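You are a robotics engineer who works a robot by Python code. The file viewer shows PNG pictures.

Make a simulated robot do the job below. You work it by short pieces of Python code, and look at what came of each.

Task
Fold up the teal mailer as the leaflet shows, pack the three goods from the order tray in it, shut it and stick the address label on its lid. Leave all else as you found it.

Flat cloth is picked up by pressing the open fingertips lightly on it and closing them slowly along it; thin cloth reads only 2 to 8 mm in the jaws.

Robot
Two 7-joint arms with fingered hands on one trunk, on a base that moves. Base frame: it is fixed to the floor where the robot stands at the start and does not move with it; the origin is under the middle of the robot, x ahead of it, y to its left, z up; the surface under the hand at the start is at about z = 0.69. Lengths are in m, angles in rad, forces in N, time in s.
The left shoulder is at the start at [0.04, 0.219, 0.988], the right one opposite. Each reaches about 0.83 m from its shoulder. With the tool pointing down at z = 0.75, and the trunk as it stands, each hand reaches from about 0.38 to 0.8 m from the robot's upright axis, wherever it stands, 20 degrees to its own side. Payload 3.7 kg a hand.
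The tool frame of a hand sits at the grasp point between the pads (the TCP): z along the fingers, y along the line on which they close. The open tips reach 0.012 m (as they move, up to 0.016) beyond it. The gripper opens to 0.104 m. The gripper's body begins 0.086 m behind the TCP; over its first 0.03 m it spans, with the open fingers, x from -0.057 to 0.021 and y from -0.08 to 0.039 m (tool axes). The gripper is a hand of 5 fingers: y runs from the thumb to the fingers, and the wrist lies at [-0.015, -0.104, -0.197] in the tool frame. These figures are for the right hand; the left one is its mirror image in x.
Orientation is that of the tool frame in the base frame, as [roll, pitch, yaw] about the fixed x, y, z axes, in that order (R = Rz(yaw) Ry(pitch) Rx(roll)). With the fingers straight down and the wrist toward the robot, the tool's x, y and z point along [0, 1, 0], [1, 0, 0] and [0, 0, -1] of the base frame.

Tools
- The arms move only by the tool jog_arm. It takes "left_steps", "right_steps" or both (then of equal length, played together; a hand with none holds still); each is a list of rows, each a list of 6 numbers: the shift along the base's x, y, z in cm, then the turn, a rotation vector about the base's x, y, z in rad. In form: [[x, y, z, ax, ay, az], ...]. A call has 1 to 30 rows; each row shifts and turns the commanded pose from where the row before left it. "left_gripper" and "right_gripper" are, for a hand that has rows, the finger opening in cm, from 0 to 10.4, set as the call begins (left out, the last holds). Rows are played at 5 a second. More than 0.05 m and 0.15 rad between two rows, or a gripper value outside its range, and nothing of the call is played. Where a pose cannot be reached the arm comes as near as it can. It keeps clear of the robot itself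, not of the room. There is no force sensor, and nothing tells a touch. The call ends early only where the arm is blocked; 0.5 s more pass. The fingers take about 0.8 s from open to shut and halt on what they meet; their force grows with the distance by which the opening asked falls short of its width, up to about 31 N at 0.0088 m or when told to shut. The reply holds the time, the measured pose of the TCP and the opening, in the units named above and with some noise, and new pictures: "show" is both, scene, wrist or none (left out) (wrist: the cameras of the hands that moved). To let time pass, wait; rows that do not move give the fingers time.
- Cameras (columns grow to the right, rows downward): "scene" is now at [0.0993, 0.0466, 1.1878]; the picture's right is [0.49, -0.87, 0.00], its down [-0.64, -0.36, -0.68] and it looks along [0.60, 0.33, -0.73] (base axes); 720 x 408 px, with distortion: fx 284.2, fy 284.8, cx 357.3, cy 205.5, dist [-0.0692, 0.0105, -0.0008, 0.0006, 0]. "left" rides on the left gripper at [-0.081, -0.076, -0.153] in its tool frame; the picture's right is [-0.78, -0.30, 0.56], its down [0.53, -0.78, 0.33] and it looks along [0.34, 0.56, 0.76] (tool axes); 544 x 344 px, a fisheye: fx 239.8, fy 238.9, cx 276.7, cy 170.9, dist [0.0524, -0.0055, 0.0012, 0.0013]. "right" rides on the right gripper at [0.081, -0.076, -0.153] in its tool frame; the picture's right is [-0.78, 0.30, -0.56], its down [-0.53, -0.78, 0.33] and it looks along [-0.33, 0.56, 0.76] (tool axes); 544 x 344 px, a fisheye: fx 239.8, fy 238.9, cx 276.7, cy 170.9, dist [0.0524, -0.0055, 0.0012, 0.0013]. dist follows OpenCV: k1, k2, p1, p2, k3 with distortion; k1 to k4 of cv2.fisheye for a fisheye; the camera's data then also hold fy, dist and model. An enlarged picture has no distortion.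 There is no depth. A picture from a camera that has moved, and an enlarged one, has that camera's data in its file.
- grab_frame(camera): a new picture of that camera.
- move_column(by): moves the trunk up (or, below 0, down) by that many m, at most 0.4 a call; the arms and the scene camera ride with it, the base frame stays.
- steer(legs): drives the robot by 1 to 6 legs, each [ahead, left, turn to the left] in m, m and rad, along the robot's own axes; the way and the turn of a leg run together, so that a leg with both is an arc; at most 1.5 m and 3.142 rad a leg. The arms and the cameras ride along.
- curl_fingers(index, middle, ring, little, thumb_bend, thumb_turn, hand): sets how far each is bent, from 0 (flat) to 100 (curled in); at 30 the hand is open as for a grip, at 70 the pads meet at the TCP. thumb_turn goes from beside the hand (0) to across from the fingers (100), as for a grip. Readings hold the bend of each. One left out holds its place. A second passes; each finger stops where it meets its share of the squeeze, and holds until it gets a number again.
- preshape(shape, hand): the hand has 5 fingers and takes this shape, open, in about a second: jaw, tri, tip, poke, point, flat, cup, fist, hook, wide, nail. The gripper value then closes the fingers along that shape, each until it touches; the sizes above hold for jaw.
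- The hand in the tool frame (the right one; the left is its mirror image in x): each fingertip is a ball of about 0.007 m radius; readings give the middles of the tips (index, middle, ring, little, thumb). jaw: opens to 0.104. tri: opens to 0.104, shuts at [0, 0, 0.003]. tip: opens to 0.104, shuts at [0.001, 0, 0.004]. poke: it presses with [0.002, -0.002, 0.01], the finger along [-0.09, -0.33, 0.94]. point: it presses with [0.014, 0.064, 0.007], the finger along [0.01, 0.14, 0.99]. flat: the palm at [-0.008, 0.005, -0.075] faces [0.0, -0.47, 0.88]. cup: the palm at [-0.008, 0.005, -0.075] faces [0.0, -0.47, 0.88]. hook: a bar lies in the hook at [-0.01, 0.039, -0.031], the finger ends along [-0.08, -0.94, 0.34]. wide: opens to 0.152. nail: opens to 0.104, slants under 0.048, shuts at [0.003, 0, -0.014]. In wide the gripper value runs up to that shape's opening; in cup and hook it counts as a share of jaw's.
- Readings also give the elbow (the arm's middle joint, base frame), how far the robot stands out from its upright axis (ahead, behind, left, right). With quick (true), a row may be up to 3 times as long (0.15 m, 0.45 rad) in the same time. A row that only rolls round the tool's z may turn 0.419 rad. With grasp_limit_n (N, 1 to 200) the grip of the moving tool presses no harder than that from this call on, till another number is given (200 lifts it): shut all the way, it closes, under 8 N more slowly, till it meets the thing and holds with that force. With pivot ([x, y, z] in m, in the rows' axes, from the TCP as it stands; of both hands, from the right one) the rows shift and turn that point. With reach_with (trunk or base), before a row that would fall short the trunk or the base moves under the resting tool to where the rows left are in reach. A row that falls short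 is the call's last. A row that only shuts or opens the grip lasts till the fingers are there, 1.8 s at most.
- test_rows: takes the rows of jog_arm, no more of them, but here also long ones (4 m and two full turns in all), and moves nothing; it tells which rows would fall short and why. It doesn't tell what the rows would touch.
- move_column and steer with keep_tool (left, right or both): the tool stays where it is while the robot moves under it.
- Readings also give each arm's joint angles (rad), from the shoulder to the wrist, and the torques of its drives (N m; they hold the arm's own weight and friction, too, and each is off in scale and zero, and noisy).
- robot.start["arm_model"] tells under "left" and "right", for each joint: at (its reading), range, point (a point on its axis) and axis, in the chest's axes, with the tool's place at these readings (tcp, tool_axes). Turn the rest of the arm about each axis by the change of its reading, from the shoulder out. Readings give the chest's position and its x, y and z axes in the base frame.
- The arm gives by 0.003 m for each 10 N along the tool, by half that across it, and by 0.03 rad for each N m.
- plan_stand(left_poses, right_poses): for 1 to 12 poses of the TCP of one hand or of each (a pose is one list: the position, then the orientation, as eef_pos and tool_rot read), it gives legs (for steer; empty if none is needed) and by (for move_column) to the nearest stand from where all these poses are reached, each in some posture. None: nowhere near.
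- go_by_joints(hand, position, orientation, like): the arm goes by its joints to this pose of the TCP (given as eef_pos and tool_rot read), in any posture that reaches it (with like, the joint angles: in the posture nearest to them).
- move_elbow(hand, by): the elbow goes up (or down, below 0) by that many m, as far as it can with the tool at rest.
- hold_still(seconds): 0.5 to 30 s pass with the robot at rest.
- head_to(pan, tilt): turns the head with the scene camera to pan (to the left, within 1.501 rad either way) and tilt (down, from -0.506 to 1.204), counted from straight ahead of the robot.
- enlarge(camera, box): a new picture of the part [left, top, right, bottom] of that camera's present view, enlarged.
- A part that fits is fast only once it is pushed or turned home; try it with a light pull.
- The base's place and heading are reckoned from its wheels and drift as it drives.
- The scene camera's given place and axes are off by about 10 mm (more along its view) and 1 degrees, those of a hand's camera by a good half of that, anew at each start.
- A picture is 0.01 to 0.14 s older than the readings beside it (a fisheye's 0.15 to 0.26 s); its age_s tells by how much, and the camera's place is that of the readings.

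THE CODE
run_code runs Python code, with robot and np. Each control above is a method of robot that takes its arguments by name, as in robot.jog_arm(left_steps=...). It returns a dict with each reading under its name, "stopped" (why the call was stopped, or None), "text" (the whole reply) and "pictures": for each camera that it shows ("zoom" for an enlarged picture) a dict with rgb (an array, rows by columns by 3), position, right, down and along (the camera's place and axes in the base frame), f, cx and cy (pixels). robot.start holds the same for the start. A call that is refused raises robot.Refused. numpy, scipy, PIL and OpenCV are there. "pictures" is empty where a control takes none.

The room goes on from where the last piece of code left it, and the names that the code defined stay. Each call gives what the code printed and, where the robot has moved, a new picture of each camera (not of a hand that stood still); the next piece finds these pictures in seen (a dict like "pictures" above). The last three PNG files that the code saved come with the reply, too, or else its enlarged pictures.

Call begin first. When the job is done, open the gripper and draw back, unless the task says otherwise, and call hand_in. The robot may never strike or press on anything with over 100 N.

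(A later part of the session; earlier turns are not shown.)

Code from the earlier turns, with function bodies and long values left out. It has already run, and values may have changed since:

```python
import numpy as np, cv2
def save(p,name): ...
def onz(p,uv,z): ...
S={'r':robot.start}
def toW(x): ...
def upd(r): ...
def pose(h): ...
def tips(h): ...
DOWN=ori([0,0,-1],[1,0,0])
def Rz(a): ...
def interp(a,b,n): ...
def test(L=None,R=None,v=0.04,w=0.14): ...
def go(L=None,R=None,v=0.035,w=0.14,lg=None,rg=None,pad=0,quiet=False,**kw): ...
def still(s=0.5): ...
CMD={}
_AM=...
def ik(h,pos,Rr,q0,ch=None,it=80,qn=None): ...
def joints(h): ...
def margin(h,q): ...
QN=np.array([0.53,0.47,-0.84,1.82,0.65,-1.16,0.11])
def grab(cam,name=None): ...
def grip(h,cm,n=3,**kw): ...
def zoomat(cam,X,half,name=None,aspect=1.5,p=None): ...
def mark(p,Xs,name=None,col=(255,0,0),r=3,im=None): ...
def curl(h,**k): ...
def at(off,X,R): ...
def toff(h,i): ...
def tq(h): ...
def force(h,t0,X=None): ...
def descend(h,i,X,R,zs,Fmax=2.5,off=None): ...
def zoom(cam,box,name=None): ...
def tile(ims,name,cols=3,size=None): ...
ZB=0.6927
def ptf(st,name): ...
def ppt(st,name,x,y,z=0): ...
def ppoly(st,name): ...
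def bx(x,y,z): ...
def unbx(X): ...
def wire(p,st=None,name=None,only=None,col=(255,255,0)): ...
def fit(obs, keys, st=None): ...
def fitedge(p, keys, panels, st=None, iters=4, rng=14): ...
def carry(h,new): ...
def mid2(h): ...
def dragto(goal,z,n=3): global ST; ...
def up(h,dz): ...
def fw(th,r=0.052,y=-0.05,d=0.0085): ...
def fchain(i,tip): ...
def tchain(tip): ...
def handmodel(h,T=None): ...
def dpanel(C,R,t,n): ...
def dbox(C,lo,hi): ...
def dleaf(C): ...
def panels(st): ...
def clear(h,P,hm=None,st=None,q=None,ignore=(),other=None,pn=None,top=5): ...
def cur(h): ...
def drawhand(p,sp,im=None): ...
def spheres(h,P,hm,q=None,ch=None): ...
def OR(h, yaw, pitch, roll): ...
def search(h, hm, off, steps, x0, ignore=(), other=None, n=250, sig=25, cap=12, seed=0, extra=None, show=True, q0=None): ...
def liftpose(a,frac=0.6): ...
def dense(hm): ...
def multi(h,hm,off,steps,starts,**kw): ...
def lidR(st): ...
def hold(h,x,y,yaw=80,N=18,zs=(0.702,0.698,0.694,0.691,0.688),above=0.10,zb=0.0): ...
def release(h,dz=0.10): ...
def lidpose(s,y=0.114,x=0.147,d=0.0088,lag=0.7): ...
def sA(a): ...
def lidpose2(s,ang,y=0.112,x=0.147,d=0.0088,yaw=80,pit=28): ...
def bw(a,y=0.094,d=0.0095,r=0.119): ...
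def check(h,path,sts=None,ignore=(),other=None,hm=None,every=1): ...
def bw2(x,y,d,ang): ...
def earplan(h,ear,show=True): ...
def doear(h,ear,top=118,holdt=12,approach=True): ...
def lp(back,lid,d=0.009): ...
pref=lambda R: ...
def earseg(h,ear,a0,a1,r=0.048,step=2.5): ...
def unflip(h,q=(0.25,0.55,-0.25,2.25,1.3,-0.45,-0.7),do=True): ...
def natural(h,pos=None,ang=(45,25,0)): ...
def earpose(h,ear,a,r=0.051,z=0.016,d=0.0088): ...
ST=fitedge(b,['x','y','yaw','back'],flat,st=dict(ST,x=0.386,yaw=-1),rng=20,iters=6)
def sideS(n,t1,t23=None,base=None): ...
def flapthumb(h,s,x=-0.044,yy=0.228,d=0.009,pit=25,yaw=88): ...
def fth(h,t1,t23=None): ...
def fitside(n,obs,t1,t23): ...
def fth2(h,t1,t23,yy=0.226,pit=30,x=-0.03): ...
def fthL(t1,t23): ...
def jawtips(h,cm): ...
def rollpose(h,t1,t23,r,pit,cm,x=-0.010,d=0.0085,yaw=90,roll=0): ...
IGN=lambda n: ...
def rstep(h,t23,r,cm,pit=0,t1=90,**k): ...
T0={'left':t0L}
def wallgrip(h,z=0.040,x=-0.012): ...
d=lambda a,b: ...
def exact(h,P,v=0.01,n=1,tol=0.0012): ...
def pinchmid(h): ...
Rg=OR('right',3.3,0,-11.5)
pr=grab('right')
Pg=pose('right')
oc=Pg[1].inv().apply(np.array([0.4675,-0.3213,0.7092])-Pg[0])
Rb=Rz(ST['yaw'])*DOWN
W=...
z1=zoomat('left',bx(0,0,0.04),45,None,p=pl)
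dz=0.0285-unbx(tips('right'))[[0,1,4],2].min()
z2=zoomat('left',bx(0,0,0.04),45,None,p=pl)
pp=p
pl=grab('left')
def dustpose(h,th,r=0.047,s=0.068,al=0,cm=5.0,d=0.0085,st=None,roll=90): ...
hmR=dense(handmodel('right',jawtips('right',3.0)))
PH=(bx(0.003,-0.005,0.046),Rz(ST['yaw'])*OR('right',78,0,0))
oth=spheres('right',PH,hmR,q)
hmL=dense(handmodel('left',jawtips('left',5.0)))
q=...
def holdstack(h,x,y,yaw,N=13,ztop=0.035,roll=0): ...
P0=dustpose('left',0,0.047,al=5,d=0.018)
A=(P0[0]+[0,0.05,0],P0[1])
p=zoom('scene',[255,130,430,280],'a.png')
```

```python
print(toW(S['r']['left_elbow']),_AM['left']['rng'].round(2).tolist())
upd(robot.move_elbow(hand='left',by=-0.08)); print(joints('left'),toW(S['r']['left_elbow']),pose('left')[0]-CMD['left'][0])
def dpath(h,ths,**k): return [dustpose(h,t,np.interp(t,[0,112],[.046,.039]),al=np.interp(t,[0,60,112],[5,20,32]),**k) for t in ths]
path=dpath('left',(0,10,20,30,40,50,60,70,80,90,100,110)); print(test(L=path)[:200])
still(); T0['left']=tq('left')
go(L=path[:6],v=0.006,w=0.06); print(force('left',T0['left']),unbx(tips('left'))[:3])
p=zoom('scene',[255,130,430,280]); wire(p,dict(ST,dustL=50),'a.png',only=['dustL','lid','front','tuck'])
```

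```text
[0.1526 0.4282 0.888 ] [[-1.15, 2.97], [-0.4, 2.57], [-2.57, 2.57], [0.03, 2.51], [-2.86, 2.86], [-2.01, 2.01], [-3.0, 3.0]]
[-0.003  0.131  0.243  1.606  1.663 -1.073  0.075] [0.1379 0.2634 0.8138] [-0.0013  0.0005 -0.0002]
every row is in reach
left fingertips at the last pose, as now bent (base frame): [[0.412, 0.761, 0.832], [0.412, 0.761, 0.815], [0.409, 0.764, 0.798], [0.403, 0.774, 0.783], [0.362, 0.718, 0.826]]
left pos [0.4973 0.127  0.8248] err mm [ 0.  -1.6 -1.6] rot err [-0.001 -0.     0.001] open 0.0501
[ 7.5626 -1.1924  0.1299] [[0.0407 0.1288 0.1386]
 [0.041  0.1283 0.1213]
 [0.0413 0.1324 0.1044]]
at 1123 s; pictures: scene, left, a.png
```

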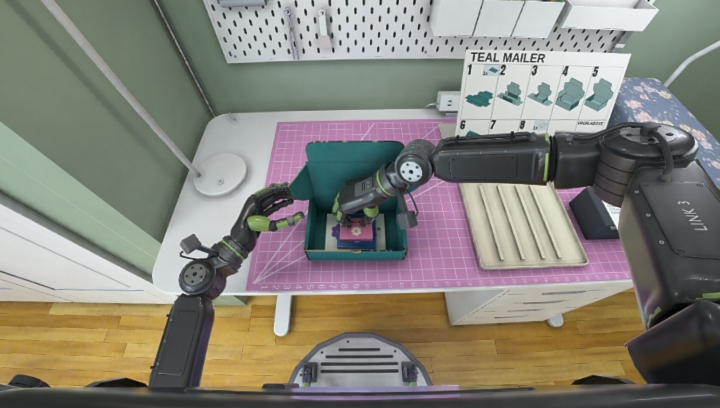

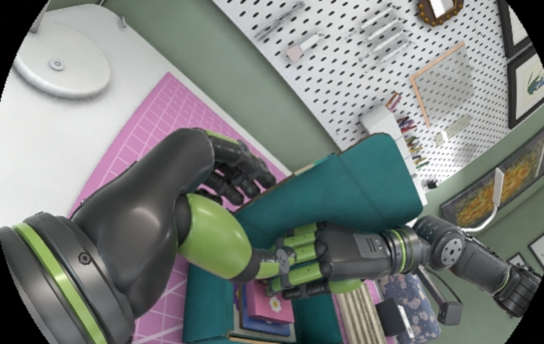

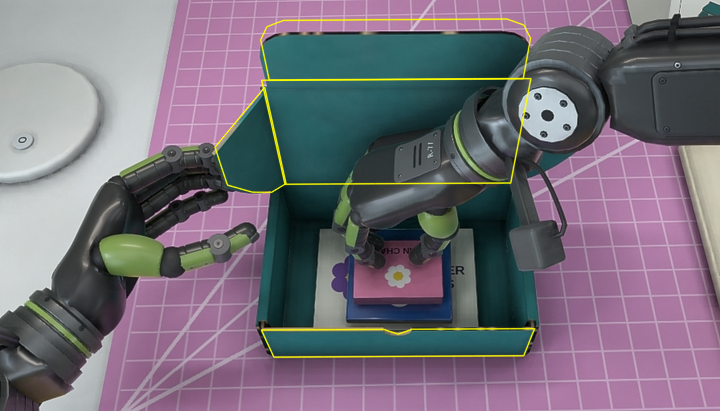

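```python
go(L=path[6:9],v=0.006,w=0.06); print(force('left',T0['left']),unbx(tips('left'))[:3])
p1=zoom('scene',[280,140,370,230])
go(L=path[9:],v=0.006,w=0.06); print(force('left',T0['left']),unbx(tips('left'))[:3])
p=zoom('scene',[280,140,370,230]); tile([wire(p1,dict(ST,dustL=80),only=['dustL','lid']),wire(p,dict(ST,dustL=110),only=['dustL','lid'])],'a.png',2)
```

```text
left pos [0.4877 0.1056 0.8261] err mm [ 1.  -0.5 -0.6] rot err [-0.002  0.004  0.002] open 0.0498
[7.221  0.3272 0.4255] [[0.0303 0.1113 0.1398]
 [0.0321 0.1125 0.1224]
 [0.0302 0.1149 0.1055]]
left pos [0.4865 0.0819 0.8265] err mm [-0.8  0.4 -0.2] rot err [-0.004 -0.001  0.   ] open 0.0493
[ 9.1195 -1.085   0.947 ] [[0.0276 0.0912 0.1403]
 [0.0266 0.0907 0.1227]
 [0.0273 0.0947 0.1061]]
at 1126 s; pictures: scene, left, a.png
```

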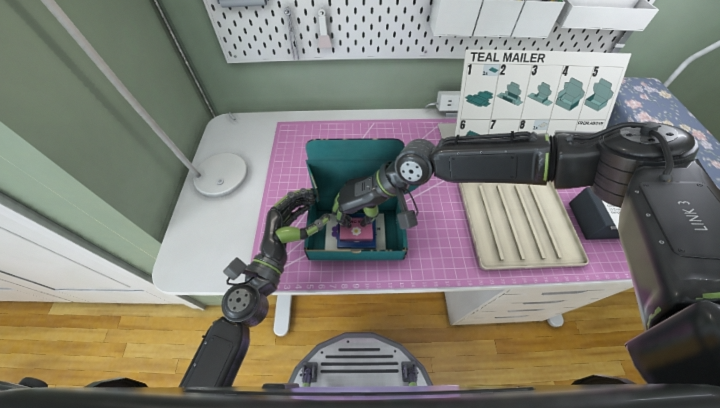

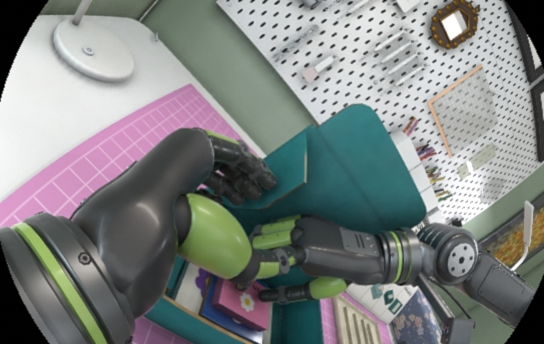

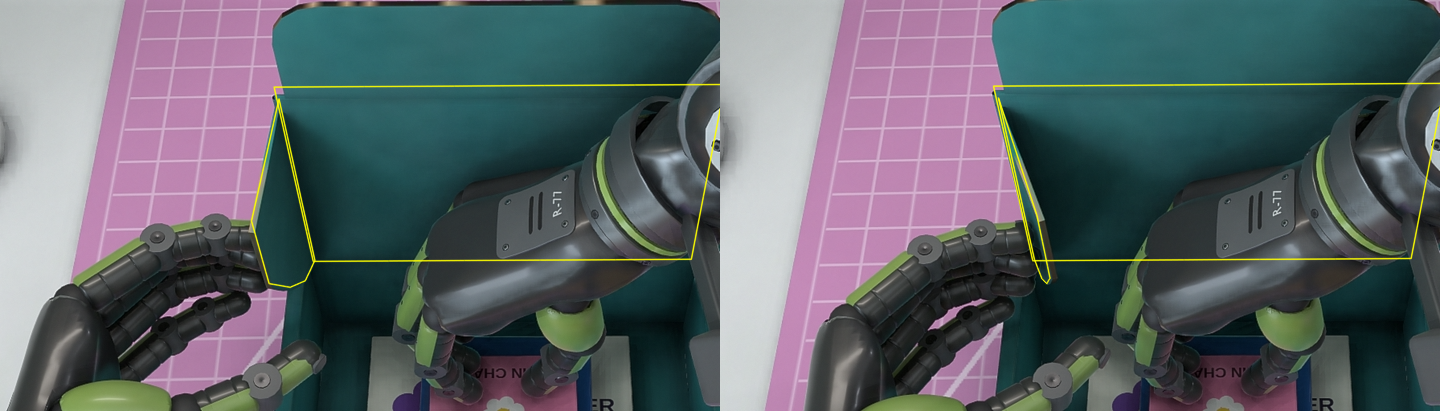

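```python
still(15)
go(L=dpath('left',(100,90,80,70)),v=0.008,w=0.08,quiet=True); P=CMD['left']; go(L=(P[0]+[-0.01,0.06,0],P[1]),v=0.02,quiet=True)
p=zoom('scene',[280,140,370,230],'a.png'); pl=grab('left'); zl=zoomat('left',bx(0.04,0.0965,0.13),70,'b.png',p=pl)
wire(p,dict(ST,dustL=86),'c.png',only=['dustL','lid'])
```

```text
at 1144 s; pictures: scene, left, a.png, b.png, c.png
```

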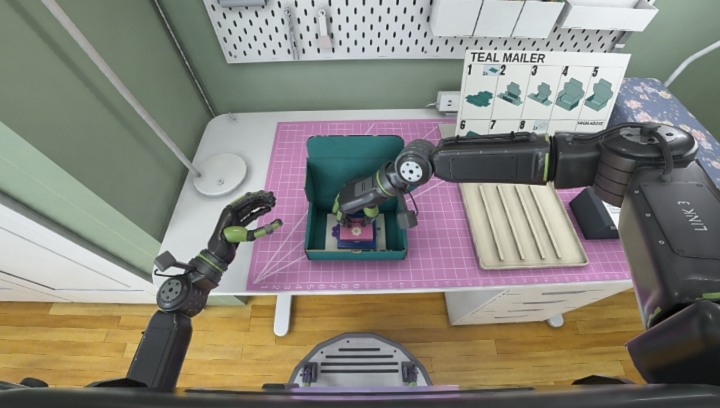

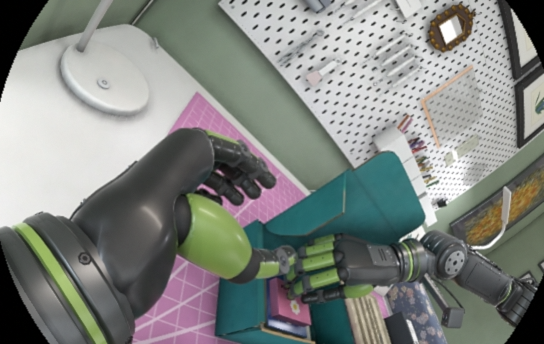

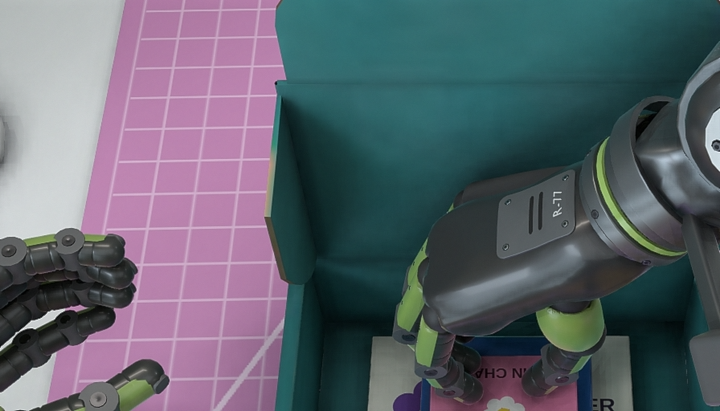

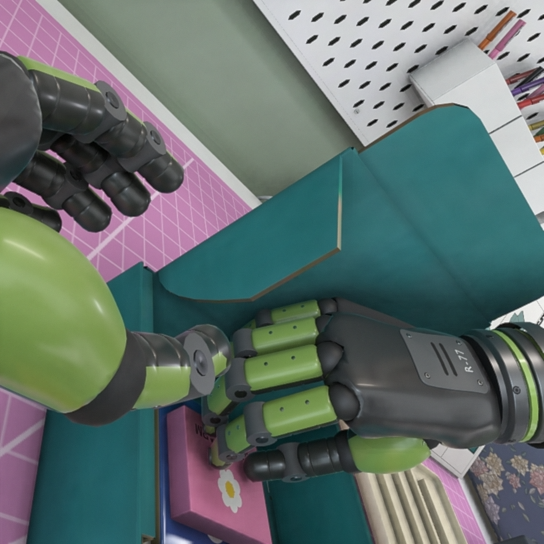

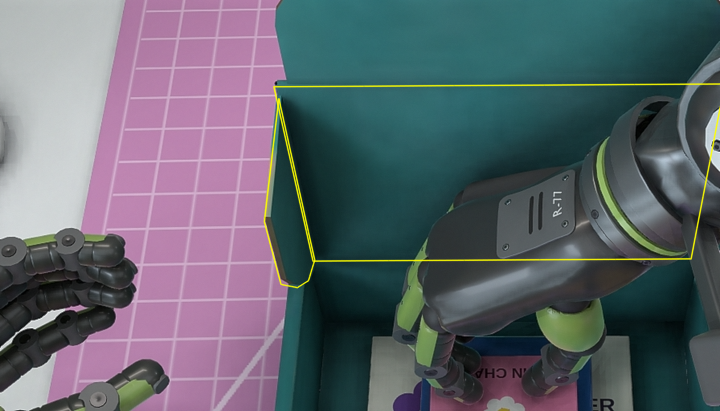

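```python
ST['dustL']=87
go(R=up('right',0.02),v=0.006,quiet=True); R0=CMD['right'][1]
go(R=[(bx(-0.015,-0.004,0.10),R0),(bx(-0.035,-0.10,0.14),R0),(bx(-0.04,-0.22,0.14),OR('right',50,0,20))],v=0.025,quiet=True)
upd(robot.move_elbow(hand='right',by=-0.15)); print(joints('right'),toW(S['r']['right_elbow']))
grip('right',5.0,n=2); grip('left',3.0,n=2)
hmL=dense(handmodel('left'))
for x,y,yaw,roll in [(0.006,0.004,88,0),(0.006,-0.008,88,0),(0.004,-0.008,75,0),(0.002,-0.008,60,0),(0.004,-0.008,75,-6)]:
    P=(bx(x,y,0.046),Rz(ST['yaw'])*OR('left',yaw,0,roll)); q,e=ik('left',*P,QN,qn=QN)
    print(x,y,yaw,clear('left',P,hmL,q=q,top=4),round(margin('left',q).min(),2))
```

```text
[ 0.297  0.979 -0.342  1.983  1.541 -1.262 -0.234] [ 0.19   -0.4773  0.9587]
right jaw open 0.0489 bend [51.0, 51.0, 51.0, 51.0, 51.0, 100.0] tips [[0.0064, 0.0319, 0.0038], [-0.0114, 0.0319, 0.0034], [-0.0273, 0.0325, -0.0001], [-0.0431, 0.0358, -0.0116], [-0.0007, -0.033, 0.0032]]
left jaw open 0.0304 bend [59.0, 59.0, 59.0, 58.0, 58.0, 100.0] tips [[-0.0059, 0.0216, 0.0038], [0.0115, 0.0221, 0.0044], [0.0279, 0.0218, -0.0002], [0.042, 0.0249, -0.0114], [0.0003, -0.0216, 0.003]]
0.006 0.004 88 [(-0.3, 'wrist', 'dustL'), (4.5, 'palm', 'lid'), (9.0, 'littletip', 'back'), (9.7, 'wrist', 'tuck')] 0.75
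0.006 -0.008 88 [(4.5, 'palm', 'lid'), (6.4, 'wrist', 'dustL'), (8.3, 'wrist', 'tuck'), (9.0, 'littletip', 'back')] 0.75
0.004 -0.008 75 [(2.8, 'little', 'lid'), (6.0, 'littletip', 'back'), (11.0, 'wrist', 'dustL'), (27.1, 'palm', 'tuck')] 0.78
0.002 -0.008 60 [(0.3, 'little', 'lid'), (5.2, 'littletip', 'back'), (21.9, 'wrist', 'dustL'), (33.1, 'middletip', 'base')] 0.69
0.004 -0.008 75 [(7.4, 'little', 'lid'), (8.3, 'littletip', 'back'), (21.1, 'wrist', 'dustL'), (33.1, 'indextip', 'base')] 0.71
at 1155 s; pictures: scene, right, left
```

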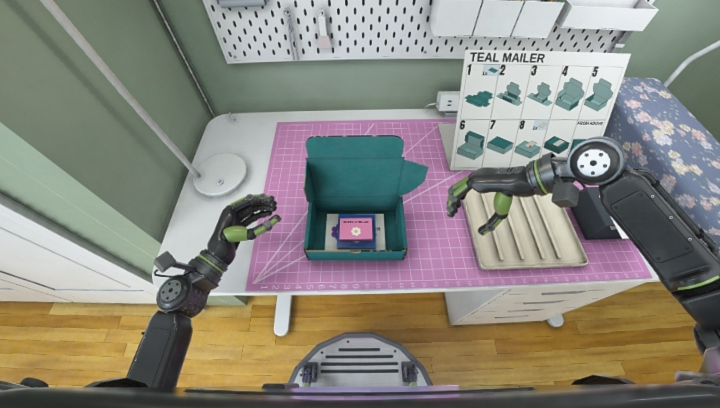

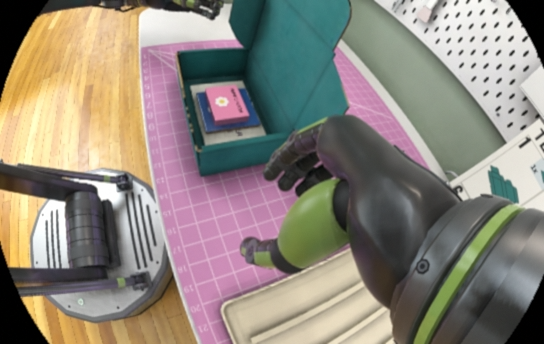

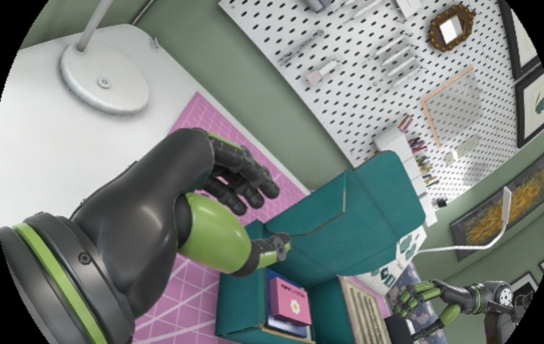

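```python
W=[(bx(-0.06,0.19,0.15),OR('left',10,0,55)),(bx(-0.06,0.13,0.15),OR('left',50,0,15)),(bx(-0.05,0.02,0.14),OR('left',80,0,0))]
check('left',interp(CMD['left'],W[0],2)+interp(W[0],W[1],2)+interp(W[1],W[2],3)); print(test(L=W)[:60])
go(L=W,quiet=True); print(joints('left'))
holdstack('left',0.005,-0.006,82)
path=dpath('right',(0,10,20,30,40,50,60,70,80,90,100,110),cm=6.2); grip('right',6.2,n=2)
P0=dustpose('right',0,0.047,al=5,d=0.018,cm=6.2); A=(P0[0]+[0,-0.05,0],P0[1])
check('right',interp(CMD['right'],A,3)+[P0]+path[3::4],[ST]*4+[dict(ST,dustR=t) for t in (30,70,110)],other=cur('left'),ignore=[(f+'tip','dustR') for f in ('index','middle','ring')])
print(test(R=[A,P0]+path)[:200])
```

```text
0 [(73.8, 'indextip', 'dustL'), (90.1, 'ringtip', 'sideL'), (90.1, 'ringtip', 'stripL')] 0.0 mg 0.5 j4 2.01
1 [(88.2, 'index', 'dustL'), (101.7, 'middletip', 'sideL'), (101.7, 'middletip', 'stripL')] 0.0 mg 0.43 j4 2.08
2 [(53.1, 'index', 'dustL'), (82.0, 'middletip', 'sideL'), (82.0, 'middletip', 'stripL')] 0.0 mg 0.38 j4 2.14
3 [(19.6, 'ring', 'dustL'), (66.2, 'little', 'lid'), (69.6, 'little', 'tuck')] 0.0 mg 0.32 j4 2.2
4 [(9.2, 'little', 'dustL'), (54.2, 'little', 'tuck'), (54.7, 'little', 'lid')] 0.0 mg 0.34 j4 2.17
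5 [(46.3, 'littletip', 'dustL'), (56.1, 'palm', 'tuck'), (57.0, 'little', 'lid')] 0.0 mg 0.38 j4 2.13
6 [(60.6, 'palm', 'tuck'), (61.4, 'little', 'lid'), (66.8, 'indextip', 'front')] 0.0 mg 0.43 j4 2.08
every row is in reach
left fingertips at the last pose, as n
[ 0.693  0.538 -0.873  2.079  1.117 -1.372 -0.246]
0 [(30.4, 'palm', 'lid'), (30.4, 'palm', 'tuck'), (53.0, 'palm', 'dustL')] 0.0 mg 0.62 j4 1.89
1 [(8.8, 'palm', 'lid'), (13.1, 'palm', 'tuck'), (31.1, 'littletip', 'back')] 0.0 mg 0.74 j4 1.77
2 [(4.0, 'palm', 'lid'), (8.0, 'littletip', 'back'), (12.2, 'wrist', 'dustL')] 0.0 mg 0.81 j4 1.7
left at [ 0.492  -0.0013  0.7453] err [-1.   0.7 -0.4]
hold left 3 [-1.5  0.4 14.5] [[3.1, -30.4, 43.3], [20.7, -28.9, 42.4], [2.2, 15.1, 43.5]]
right jaw open 0.0612 bend [46.0, 47.0, 46.0, 46.0, 46.0, 100.0] tips [[0.0056, 0.0384, 0.0043], [-0.0109, 0.0365, 0.0044], [-0.0276, 0.0384, -0.0001], [-0.042, 0.0411, -0.0119], [0.0001, -0.0388, 0.0027]]
0 [(46.2, 'index', 'dustR'), (90.6, 'index', 'lid'), (101.8, 'index', 'tuck')] 0.0 mg 0.73 j4 1.78
1 [(40.2, 'index', 'dustR'), (83.5, 'indextip', 'lid'), (84.7, 'little', 'goods')] 0.0 mg 0.87 j4 1.64
2 [(40.2, 'wrist', 'goods'), (54.2, 'middle', 'dustR'), (57.2, 'wrist', 'tray')] 0.0 mg 0.78 j4 1.57
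3 [(18.5, 'index', 'dustR'), (39.7, 'middletip', 'lid'), (40.2, 'wrist', 'goods')] 0.0 mg 0.82 j4 1.64
4 [(13.0, 'index', 'dustR'), (34.9, 'indextip', 'lid'), (46.1, 'ringtip', 'sideR')] 0.0 mg 0.68 j4 1.83
5 [(16.3, 'middle', 'dustR'), (30.2, 'littletip', 'sideR'), (30.2, 'littletip', 'stripR')] 0.0 mg 0.54 j4 1.98
6 [(14.1, 'middle', 'dustR'), (19.5, 'littletip', 'sideR'), (19.5, 'littletip', 'stripR')] 0.0 mg 0.5 j4 2.01
every row is in reach
right fingertips at the last pose, as now bent (base frame): [[0.445, 0.585, 0.83], [0.444, 0.585, 0.813], [0.444, 0.58, 0.796], [0.441, 0.569, 0.782], [0.373, 0.612, 0.824]]
at 1166 s; pictures: scene, right, left
```

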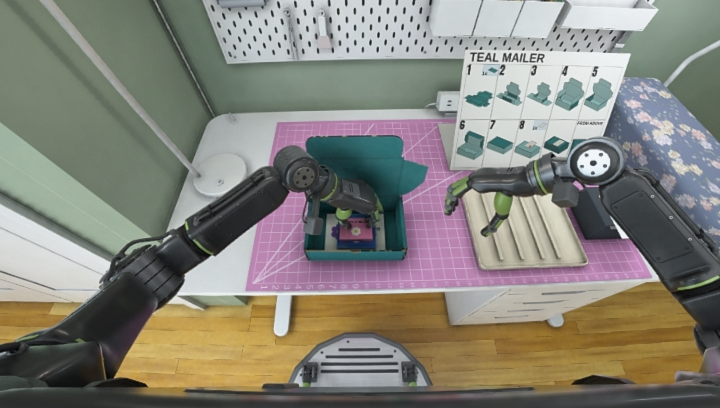

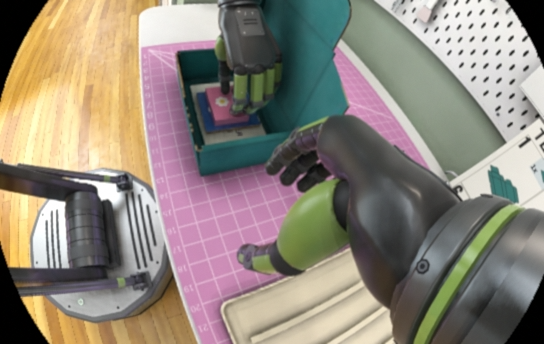

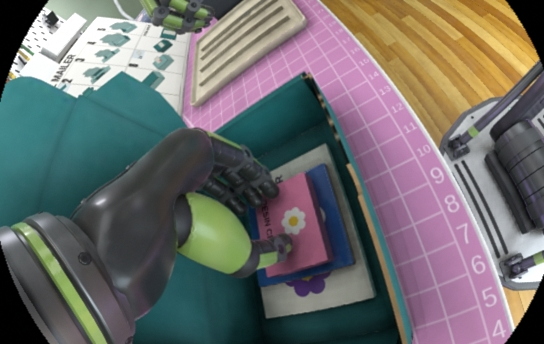

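```python
go(R=A,quiet=True); go(R=P0,v=0.015); print(unbx(tips('right'))[:3],joints('right'))
still(); T0['right']=tq('right')
go(R=path[:6],v=0.006,w=0.06,quiet=True); p1=zoom('scene',[345,140,435,230])
go(R=path[6:9],v=0.006,w=0.06); print(force('right',T0['right']),unbx(tips('right')))
p=zoom('scene',[345,140,435,230]); tile([wire(p1,dict(ST,dustR=50),only=['dustR','lid']),wire(p,dict(ST,dustR=80),only=['dustR','lid'])],'a.png',2)
```

```text
right pos [ 0.5375 -0.1387  0.8242] err mm [ 1.6  1.2 -1. ] rot err [-0.    -0.002  0.003] open 0.0612
[[ 0.0882 -0.1416  0.1372]
 [ 0.0864 -0.1413  0.1207]
 [ 0.0879 -0.146   0.104 ]] [-0.038  0.445 -0.115  1.628  2.051 -0.712 -0.058]
right pos [ 0.4841 -0.0965  0.8242] err mm [ 3.  -0.9 -2.5] rot err [-0.005  0.004 -0.006] open 0.0623
[ 2.6651 -5.8648 -0.463 ] [[ 0.0324 -0.1133  0.1374]
 [ 0.0332 -0.1139  0.1198]
 [ 0.0303 -0.1164  0.1043]
 [ 0.0283 -0.1288  0.0895]
 [-0.0378 -0.0816  0.1316]]
at 1175 s; pictures: scene, right, left, a.png
```

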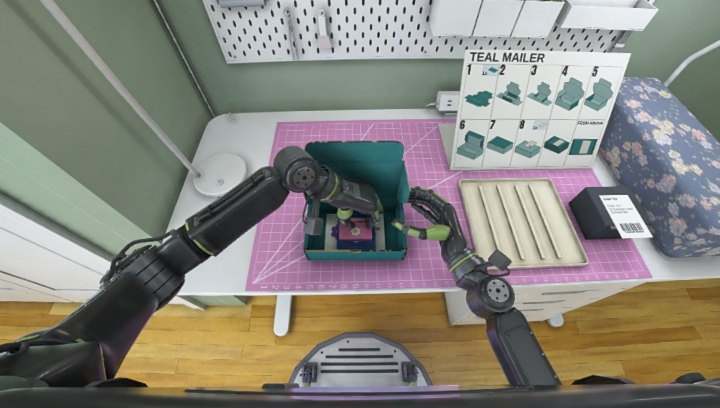

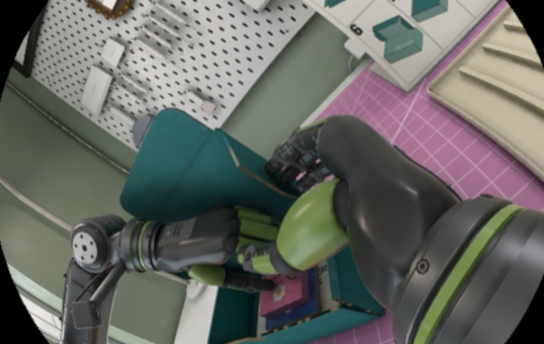

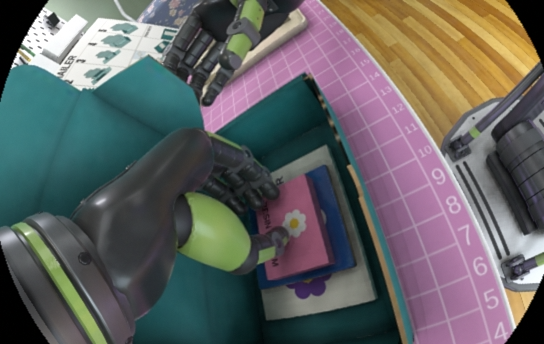

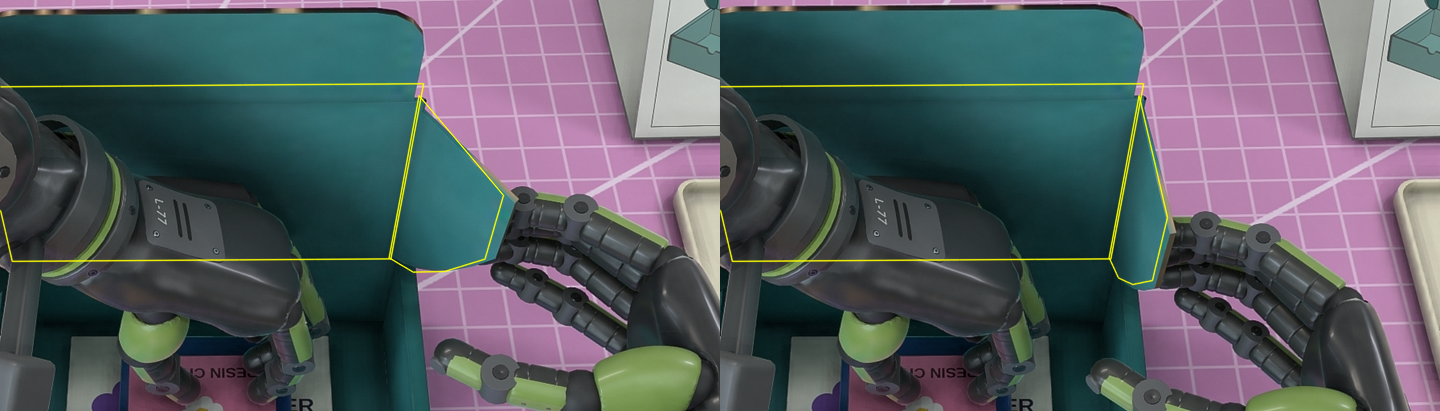

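```python
go(R=path[9:]+dpath('right',(112,),cm=6.2),v=0.006,w=0.06); print(force('right',T0['right']),unbx(tips('right'))[:3])
p1=zoom('scene',[345,140,435,230]); still(15)
go(R=dpath('right',(100,90,80,70),cm=6.2),v=0.008,w=0.08,quiet=True); P=CMD['right']; go(R=(P[0]+[-0.01,-0.06,0],P[1]),v=0.02,quiet=True)
p=zoom('scene',[345,140,435,230]); tile([wire(p1,dict(ST,dustR=112),only=['dustR','lid']),wire(p,dict(ST,dustR=87),only=['dustR','lid'])],'a.png',2); save(p,'b.png')
```

```text
right pos [ 0.4846 -0.0685  0.8253] err mm [ 2.   0.3 -1.4] rot err [ 0.001 -0.002 -0.003] open 0.0616
[ 7.2841 -3.425  -0.8186] [[ 0.0309 -0.0898  0.1387]
 [ 0.0304 -0.0884  0.1221]
 [ 0.0287 -0.0925  0.1056]]
at 1196 s; pictures: scene, right, a.png, b.png
```

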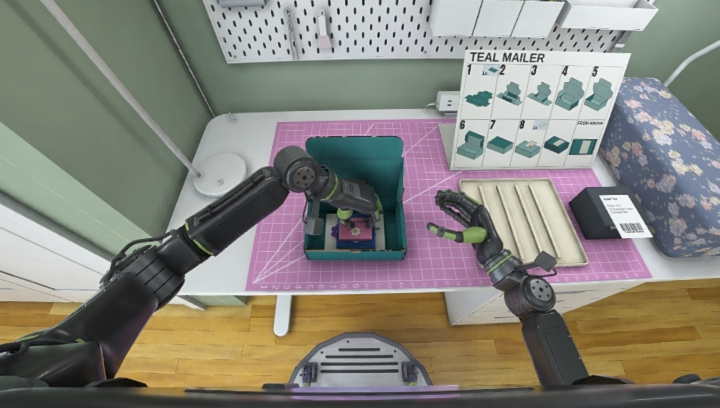

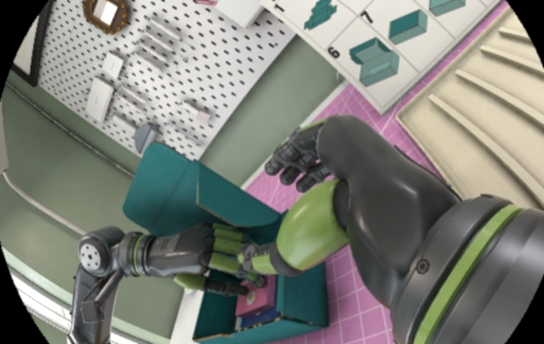

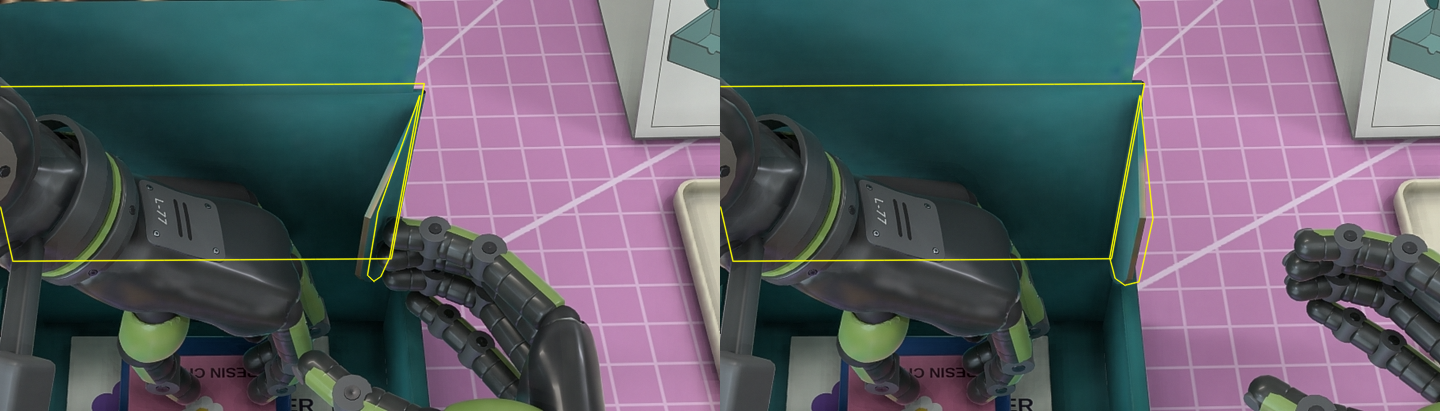

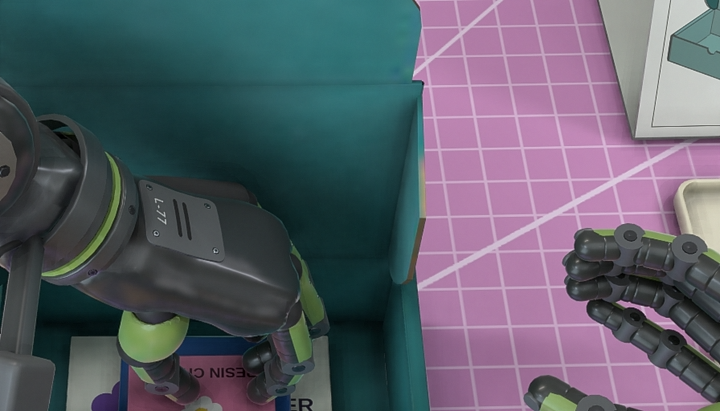

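```python
ST['dustR']=91
go(L=up('left',0.02),v=0.006,quiet=True); R0=CMD['left'][1]
W=[(bx(-0.015,-0.006,0.09),R0),(bx(-0.055,0.02,0.13),R0),(bx(-0.06,0.19,0.13),R0)]
check('left',W[:2]+interp(W[1],W[2],3)); go(L=W,v=0.025,quiet=True)
grip('left',0.0,n=3,grasp_limit_n=200); hmL=dense(handmodel('left'))
p=zoom('scene',[265,125,440,285]); st=fitedge(p,['x','y','yaw','lid'],['lid','tuck','front'],dict(ST)); wire(p,st,'a.png',only=['lid','tuck','front','dustL','dustR','sideL','sideR'])
ST.update(st)
for y0 in (0.03,0.06):
  for ang in [(90,0,12),(90,0,20),(80,0,15),(70,0,20),(90,20,15),(80,20,20),(90,35,15),(70,20,25)]:
    R=Rz(ST['yaw'])*OR('left',*ang); T=R.apply(np.array(S['r']['left_fingertips'])); i=int(T[:,0].argmin())
    P=at(toff('left',i),bx(0.0665+0.009,y0,0.045),R); q,e=ik('left',*P,QN,qn=QN)
    print(y0,ang,i,clear('left',P,hmL,st=dict(ST,lid=-4),q=q,ignore=[('indextip','back'),('thumbtip','back')],top=3),round(e,3),round(margin('left',q).min(),2),'j4',round(q[3],2))
```

```text
0 [(24.9, 'palm', 'lid'), (27.9, 'palm', 'tuck'), (36.8, 'middle', 'dustR')] 0.0 mg 0.67 j4 1.84
1 [(55.5, 'indextip', 'front'), (65.9, 'palm', 'tuck'), (67.2, 'little', 'lid')] 0.0 mg 0.44 j4 2.07
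2 [(40.5, 'littletip', 'dustL'), (54.5, 'thumbtip', 'inL'), (54.5, 'thumbtip', 'stripL')] 0.0 mg 0.4 j4 2.12
3 [(17.7, 'little', 'dustL'), (53.4, 'indextip', 'sideL'), (53.4, 'indextip', 'stripL')] 0.0 mg 0.39 j4 2.12
4 [(56.0, 'ring', 'dustL'), (77.9, 'indextip', 'sideL'), (77.9, 'indextip', 'stripL')] 0.0 mg 0.42 j4 2.09
left jaw open 0.0 bend [70.0, 72.0, 71.0, 71.0, 72.0, 100.0] tips [[-0.0084, 0.0069, 0.004], [0.011, 0.0002, 0.0033], [0.0278, 0.0043, 0.0011], [0.0422, 0.0049, -0.0123], [0.0004, 0.0052, -0.0016]]
{'x': 0.4877, 'y': 0.0042, 'yaw': 0.0, 'lid': -1.6} n 113 med px 0.54
0.03 (90, 0, 12) 0 [(2.1, 'index', 'back'), (2.6, 'index', 'lid'), (12.4, 'palm', 'dustL')] 0.0 0.49 j4 1.01
0.03 (90, 0, 20) 0 [(4.0, 'index', 'back'), (4.7, 'index', 'lid'), (8.0, 'cam', 'tuck')] 0.0 0.4 j4 0.76
0.03 (80, 0, 15) 0 [(2.9, 'thumb', 'lid'), (4.8, 'index', 'back'), (7.2, 'palm', 'dustL')] 0.0 0.55 j4 1.08
0.03 (70, 0, 20) 0 [(0.1, 'thumb', 'lid'), (2.6, 'thumb', 'back'), (5.3, 'palm', 'dustL')] 0.0 0.6 j4 1.12
0.03 (90, 20, 15) 0 [(2.8, 'index', 'back'), (2.8, 'index', 'lid'), (12.7, 'thumb', 'dustL')] 0.0 0.44 j4 0.79
0.03 (80, 20, 20) 0 [(5.1, 'index', 'back'), (5.1, 'indextip', 'lid'), (7.9, 'thumb', 'dustL')] 0.0 0.51 j4 0.88
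0.03 (90, 35, 15) 0 [(2.8, 'index', 'back'), (2.8, 'index', 'lid'), (12.6, 'thumb', 'dustL')] 0.0 0.35 j4 0.5
0.03 (70, 20, 25) 0 [(0.5, 'thumb', 'lid'), (2.3, 'thumb', 'dustL'), (2.6, 'thumb', 'back')] 0.0 0.58 j4 0.97
0.06 (90, 0, 12) 0 [(2.1, 'index', 'back'), (2.6, 'index', 'lid'), (6.8, 'thumb', 'dustL')] 0.0 0.46 j4 1.04
0.06 (90, 0, 20) 0 [(4.0, 'index', 'back'), (4.7, 'index', 'lid'), (14.1, 'thumb', 'dustL')] 0.0 0.37 j4 0.79
0.06 (80, 0, 15) 0 [(3.0, 'thumb', 'lid'), (3.2, 'thumb', 'dustL'), (4.8, 'index', 'back')] 0.0 0.53 j4 1.1
0.06 (70, 0, 20) 0 [(0.9, 'thumb', 'lid'), (1.3, 'thumb', 'dustL'), (2.6, 'thumb', 'back')] 0.0 0.57 j4 1.13
0.06 (90, 20, 15) 0 [(2.8, 'index', 'back'), (2.8, 'index', 'lid'), (11.9, 'thumb', 'dustL')] 0.0 0.4 j4 0.79
0.06 (80, 20, 20) 0 [(5.1, 'index', 'back'), (5.1, 'indextip', 'lid'), (8.0, 'thumb', 'sideL')] 0.0 0.46 j4 0.88
0.06 (90, 35, 15) 0 [(2.8, 'index', 'back'), (2.8, 'index', 'lid'), (11.9, 'thumb', 'sideL')] 0.0 0.31 j4 0.47
0.06 (70, 20, 25) 0 [(2.6, 'thumb', 'back'), (3.0, 'thumb', 'sideL'), (3.9, 'thumb', 'beL')] 0.0 0.54 j4 0.96
at 1202 s; pictures: scene, left, a.png
```

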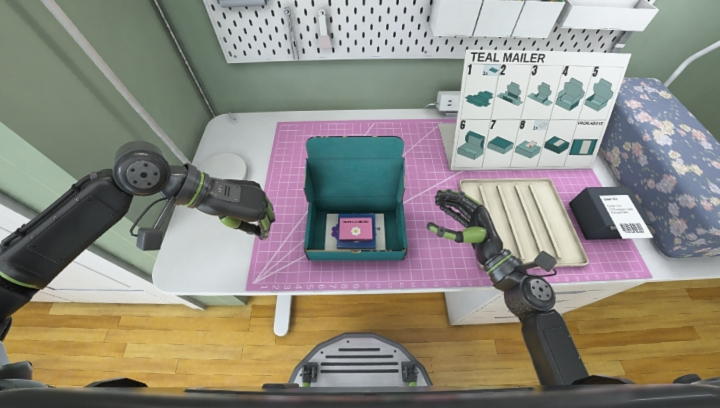

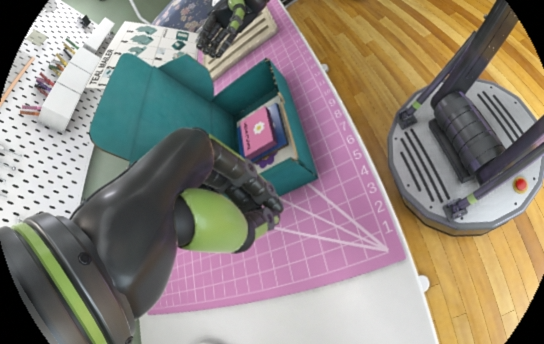

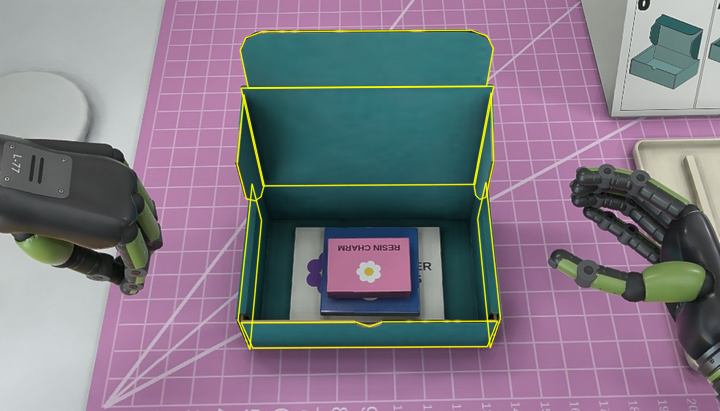

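```python
grip('left',2.0,n=2); grip('left',0.5,n=2); hmL=dense(handmodel('left'))
RB=Rz(ST['yaw'])*OR('left',90,0,18); oi=toff('left',0)
W=[at(oi,bx(0.02,0.20,0.11),OR('left',88,0,8)),at(oi,bx(0.10,0.18,0.08),RB),at(oi,bx(0.10,0.04,0.05),RB),at(oi,bx(0.0665+0.0105,0.04,0.045),RB)]
check('left',interp(CMD['left'],W[0],2)+interp(W[0],W[1],2)+interp(W[1],W[2],3)+[W[3]]); print(test(L=W)[:60])
go(L=W[:3],v=0.025,quiet=True); exact('left',W[3],v=0.006); print(unbx(tips('left')),joints('left'))
grip('right',3.0,n=2)
def tuckpinch(th,pit,phi=2,r=0.044,y=0.02,off=(0,0,0.003)):
    return at(np.array(off),ppt(dict(ST,lid=phi,tuck=th),'tuck',0.2585+r,y,0),Rz(ST['yaw'])*OR('right',0,pit,0))
hmR=dense(handmodel('right',jawtips('right',0.3))); q=QN.copy(); oth=cur('left')
for th,pit in [(0,20),(40,38),(70,56),(100,72)]:
    P=tuckpinch(th,pit); q,e=ik('right',*P,q,qn=QN)
    print(th,clear('right',P,hmR,st=dict(ST,lid=2,tuck=th),q=q,other=oth,ignore=[(f+'tip','tuck') for f in ('index','middle','ring','thumb')],top=3),round(e,3),round(margin('right',q).min(),2),np.round(q,2))
```

```text
left jaw open 0.0209 bend [63.0, 63.0, 62.0, 62.0, 62.0, 100.0] tips [[-0.0064, 0.0164, 0.0041], [0.0111, 0.0174, 0.0034], [0.0281, 0.0176, -0.0007], [0.042, 0.019, -0.0111], [-0.0013, -0.0179, 0.003]]
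left jaw open 0.0036 bend [69.0, 68.0, 68.0, 68.0, 69.0, 100.0] tips [[-0.0062, 0.0097, 0.0043], [0.0108, 0.0103, 0.0046], [0.0281, 0.0105, -0.0002], [0.0419, 0.0122, -0.0118], [0.0012, -0.0099, 0.0031]]
0 [(57.4, 'ring', 'dustL'), (75.6, 'little', 'lid'), (80.4, 'little', 'tuck')] 0.0 mg 0.64 j4 1.83
1 [(65.8, 'middle', 'dustL'), (68.3, 'ring', 'lid'), (74.8, 'ring', 'tuck')] 0.0 mg 0.5 j4 1.54
2 [(57.4, 'index', 'lid'), (58.4, 'index', 'dustL'), (61.5, 'wrist', 'stem')] 0.0 mg 0.41 j4 1.21
3 [(62.5, 'index', 'lid'), (63.4, 'index', 'dustL'), (66.9, 'ringtip', 'table')] 0.0 mg 0.33 j4 0.72
4 [(32.9, 'indextip', 'sideL'), (33.1, 'index', 'lid'), (33.4, 'index', 'dustL')] 0.0 mg 0.39 j4 0.74
5 [(25.0, 'indextip', 'back'), (25.1, 'indextip', 'lid'), (26.6, 'indextip', 'dustL')] 0.0 mg 0.45 j4 0.72
6 [(16.1, 'cam', 'tuck'), (25.0, 'indextip', 'back'), (27.0, 'indextip', 'lid')] 0.0 mg 0.51 j4 0.64
7 [(2.0, 'indextip', 'back'), (5.2, 'index', 'lid'), (15.2, 'thumb', 'dustL')] 0.0 mg 0.52 j4 0.86
every row is in reach
left fingertips at the last pose, as n
left at [0.5691 0.0528 0.7389] err [-2.9 -1.1 -1. ]
[[0.0741 0.0389 0.044 ]
 [0.0902 0.0383 0.0386]
 [0.1081 0.038  0.0378]
 [0.1248 0.0363 0.0447]
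 [0.0804 0.0581 0.0428]] [ 0.939  0.232 -0.894  0.892  1.508 -1.485 -1.054]
right jaw open 0.0308 bend [59.0, 59.0, 59.0, 59.0, 58.0, 100.0] tips [[0.0057, 0.0216, 0.0038], [-0.0106, 0.0208, 0.0043], [-0.0272, 0.0214, 0.0003], [-0.0422, 0.0246, -0.0119], [-0.0004, -0.0233, 0.0022]]
0 [(-0.6, 'littletip', 'tuck'), (33.6, 'thumbtip', 'lid'), (78.1, 'indextip', 'otherhand')] 0.0 0.17 [ 0.67 -0.01 -0.91  2.04 -0.28 -1.84  0.8 ]
40 [(4.0, 'littletip', 'tuck'), (34.7, 'middletip', 'lid'), (76.6, 'indextip', 'otherhand')] 0.0 0.36 [ 0.39  0.04 -1.05  2.16 -0.74 -1.56  0.83]
70 [(6.6, 'littletip', 'tuck'), (33.0, 'middletip', 'lid'), (72.9, 'indextip', 'dustL')] 0.0 0.45 [ 0.35  0.2  -1.27  2.06 -1.14 -1.41  1.19]
100 [(8.9, 'littletip', 'tuck'), (31.0, 'middletip', 'lid'), (66.3, 'indextip', 'dustL')] 0.0 0.44 [ 0.52  0.26 -1.57  1.83 -1.38 -1.56  1.57]
at 1213 s; pictures: scene, right, left
```

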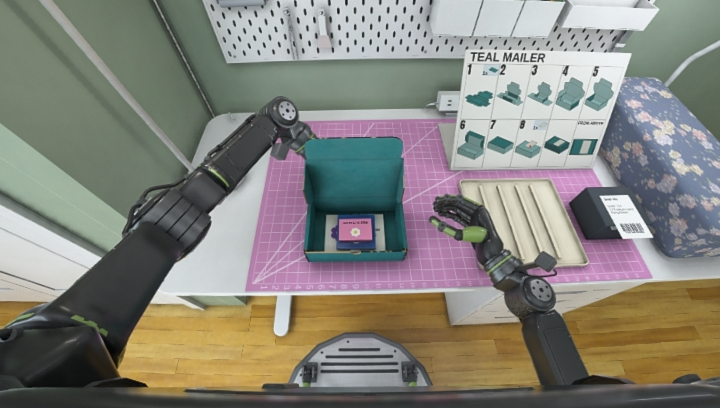

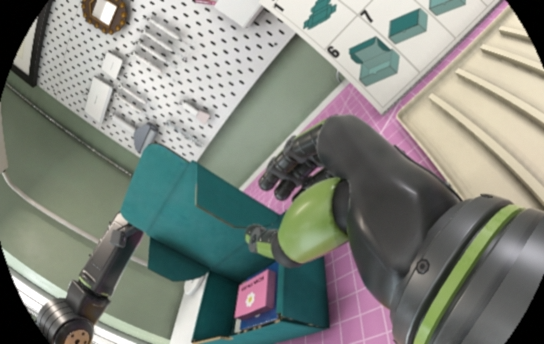

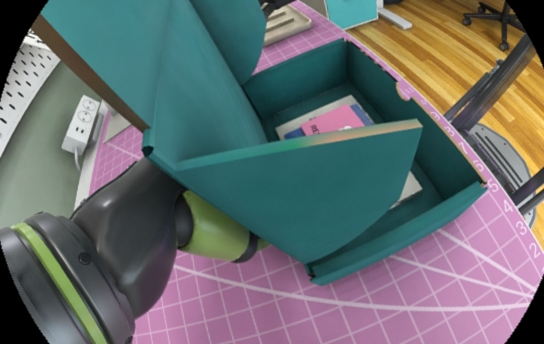

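```python
P0=tuckpinch(0,26,phi=ST['lid'],r=0.045); A=(P0[0]+[0,0,0.035],P0[1])
W=[(bx(-0.03,-0.20,0.22),OR('right',-10,10,55)),(bx(0.02,-0.14,0.29),OR('right',0,25,15)),A]
check('right',interp(CMD['right'],W[0],2)+interp(W[0],W[1],2)+interp(W[1],W[2],2)+[P0],other=cur('left')); print(test(R=W+[P0]+[tuckpinch(t,pt) for t,pt in [(40,40),(70,57),(100,72)]])[:200])
go(R=W,quiet=True); exact('right',P0,v=0.01); print(unbx(tips('right')),joints('right'))
pl=grab('left'); pr=grab('right'); zr=zoomat('right',P0[0],70,'a.png',p=pr)
```

```text
0 [(83.7, 'indextip', 'dustR'), (103.8, 'indextip', 'lid'), (108.6, 'indextip', 'tuck')] 0.0 mg 0.31 j4 2.21
1 [(111.2, 'indextip', 'dustR'), (123.0, 'indextip', 'lid'), (123.3, 'indextip', 'tuck')] 0.0 mg 0.12 j4 2.39
2 [(88.3, 'indextip', 'tuck'), (103.0, 'indextip', 'lid'), (104.8, 'thumbtip', 'dustR')] 0.031 mg 0.03 j4 2.48
3 [(69.6, 'indextip', 'tuck'), (106.5, 'indextip', 'lid'), (109.9, 'thumbtip', 'dustR')] 0.149 mg 0.03 j4 2.48
4 [(29.1, 'middletip', 'tuck'), (81.9, 'thumbtip', 'lid'), (93.3, 'thumbtip', 'dustR')] 0.637 mg 0.03 j4 2.48
5 [(17.0, 'thumbtip', 'tuck'), (64.8, 'thumbtip', 'lid'), (88.0, 'thumbtip', 'otherhand')] 0.566 mg 0.03 j4 2.48
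6 [(9.2, 'ringtip', 'tuck'), (32.3, 'thumbtip', 'lid'), (78.2, 'indextip', 'otherhand')] 0.54 mg 0.03 j4 2.48
right hand would fall short: row 8, 9, 10, 11 (row 8: joint 4 at its end (1 is at the shoulder); short by 0.005 m and 0.035 rad; another posture of the arm reaches the last pose; with reach_with the r
['right hand out of reach, approached as far as the arm can: row 8 (row 8: joint 4 at its end (1 is at the shoulder); short by 0.005 m and 0.035 rad)']
Traceback (most recent call last):
  File "code186", line 4, in <module>
    go(R=W,quiet=True); exact('right',P0,v=0.01); print(unbx(tips('right')),joints('right'))
    ~~^^^^^^^^^^^^^^^^
RuntimeError: move stopped
at 1215 s; pictures: scene, right
```

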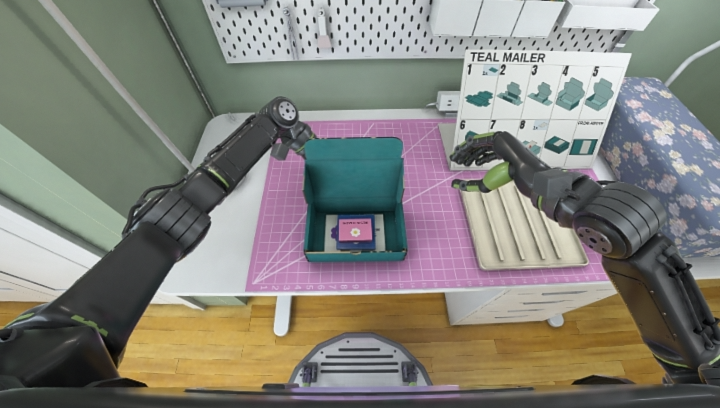

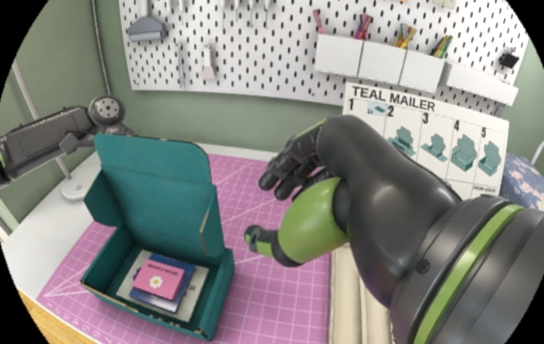

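```python
print(pose('right')[0],joints('right'))
W=[(bx(0.09,-0.20,0.27),CMD['right'][1]),(bx(0.10,-0.18,0.29),OR('right',10,25,10)),(bx(0.085,-0.06,0.29),OR('right',5,26,0)),A]
check('right',interp(CMD['right'],W[0],2)+interp(W[0],W[1],3)+interp(W[1],W[2],2)+[A,P0],other=cur('left')); print(test(R=W+[P0]+[tuckpinch(t,pt) for t,pt in [(40,40),(70,57),(100,72)]])[:400])
```

```text
[ 0.4825 -0.1691  0.9428] [-0.033  0.81  -0.026  2.513  0.668 -1.037  1.025]
0 [(88.9, 'indextip', 'tuck'), (105.0, 'indextip', 'lid'), (108.2, 'thumbtip', 'dustR')] 0.0 mg 0.16 j4 2.36
1 [(100.0, 'thumbtip', 'tuck'), (112.1, 'thumbtip', 'lid'), (117.3, 'thumbtip', 'dustR')] 0.0 mg 0.33 j4 2.18
2 [(97.4, 'thumbtip', 'tuck'), (111.7, 'thumbtip', 'lid'), (117.3, 'thumbtip', 'dustR')] 0.0 mg 0.31 j4 2.2
3 [(95.6, 'thumbtip', 'tuck'), (112.3, 'thumbtip', 'lid'), (118.1, 'thumbtip', 'dustR')] 0.0 mg 0.3 j4 2.22
4 [(94.6, 'thumbtip', 'tuck'), (113.7, 'thumbtip', 'lid'), (119.8, 'thumbtip', 'dustR')] 0.0 mg 0.29 j4 2.23
5 [(42.0, 'thumbtip', 'tuck'), (81.2, 'thumbtip', 'lid'), (88.7, 'thumbtip', 'dustR')] 0.0 mg 0.24 j4 2.27
6 [(21.1, 'thumbtip', 'tuck'), (77.5, 'thumbtip', 'lid'), (91.1, 'thumbtip', 'dustR')] 0.0 mg 0.27 j4 2.22
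7 [(17.0, 'thumbtip', 'tuck'), (64.8, 'thumbtip', 'lid'), (87.5, 'thumbtip', 'otherhand')] 0.0 mg 0.13 j4 2.06
8 [(9.2, 'ringtip', 'tuck'), (32.3, 'thumbtip', 'lid'), (77.5, 'indextip', 'otherhand')] 0.0 mg 0.21 j4 2.05
every row is in reach
right fingertips at the last pose, as now bent (base frame): [[0.42, 0.7, 0.894], [0.423, 0.683, 0.894], [0.423, 0.666, 0.896], [0.415, 0.65, 0.902], [0.407, 0.691, 0.852]]
at 1215 s; pictures: scene
```

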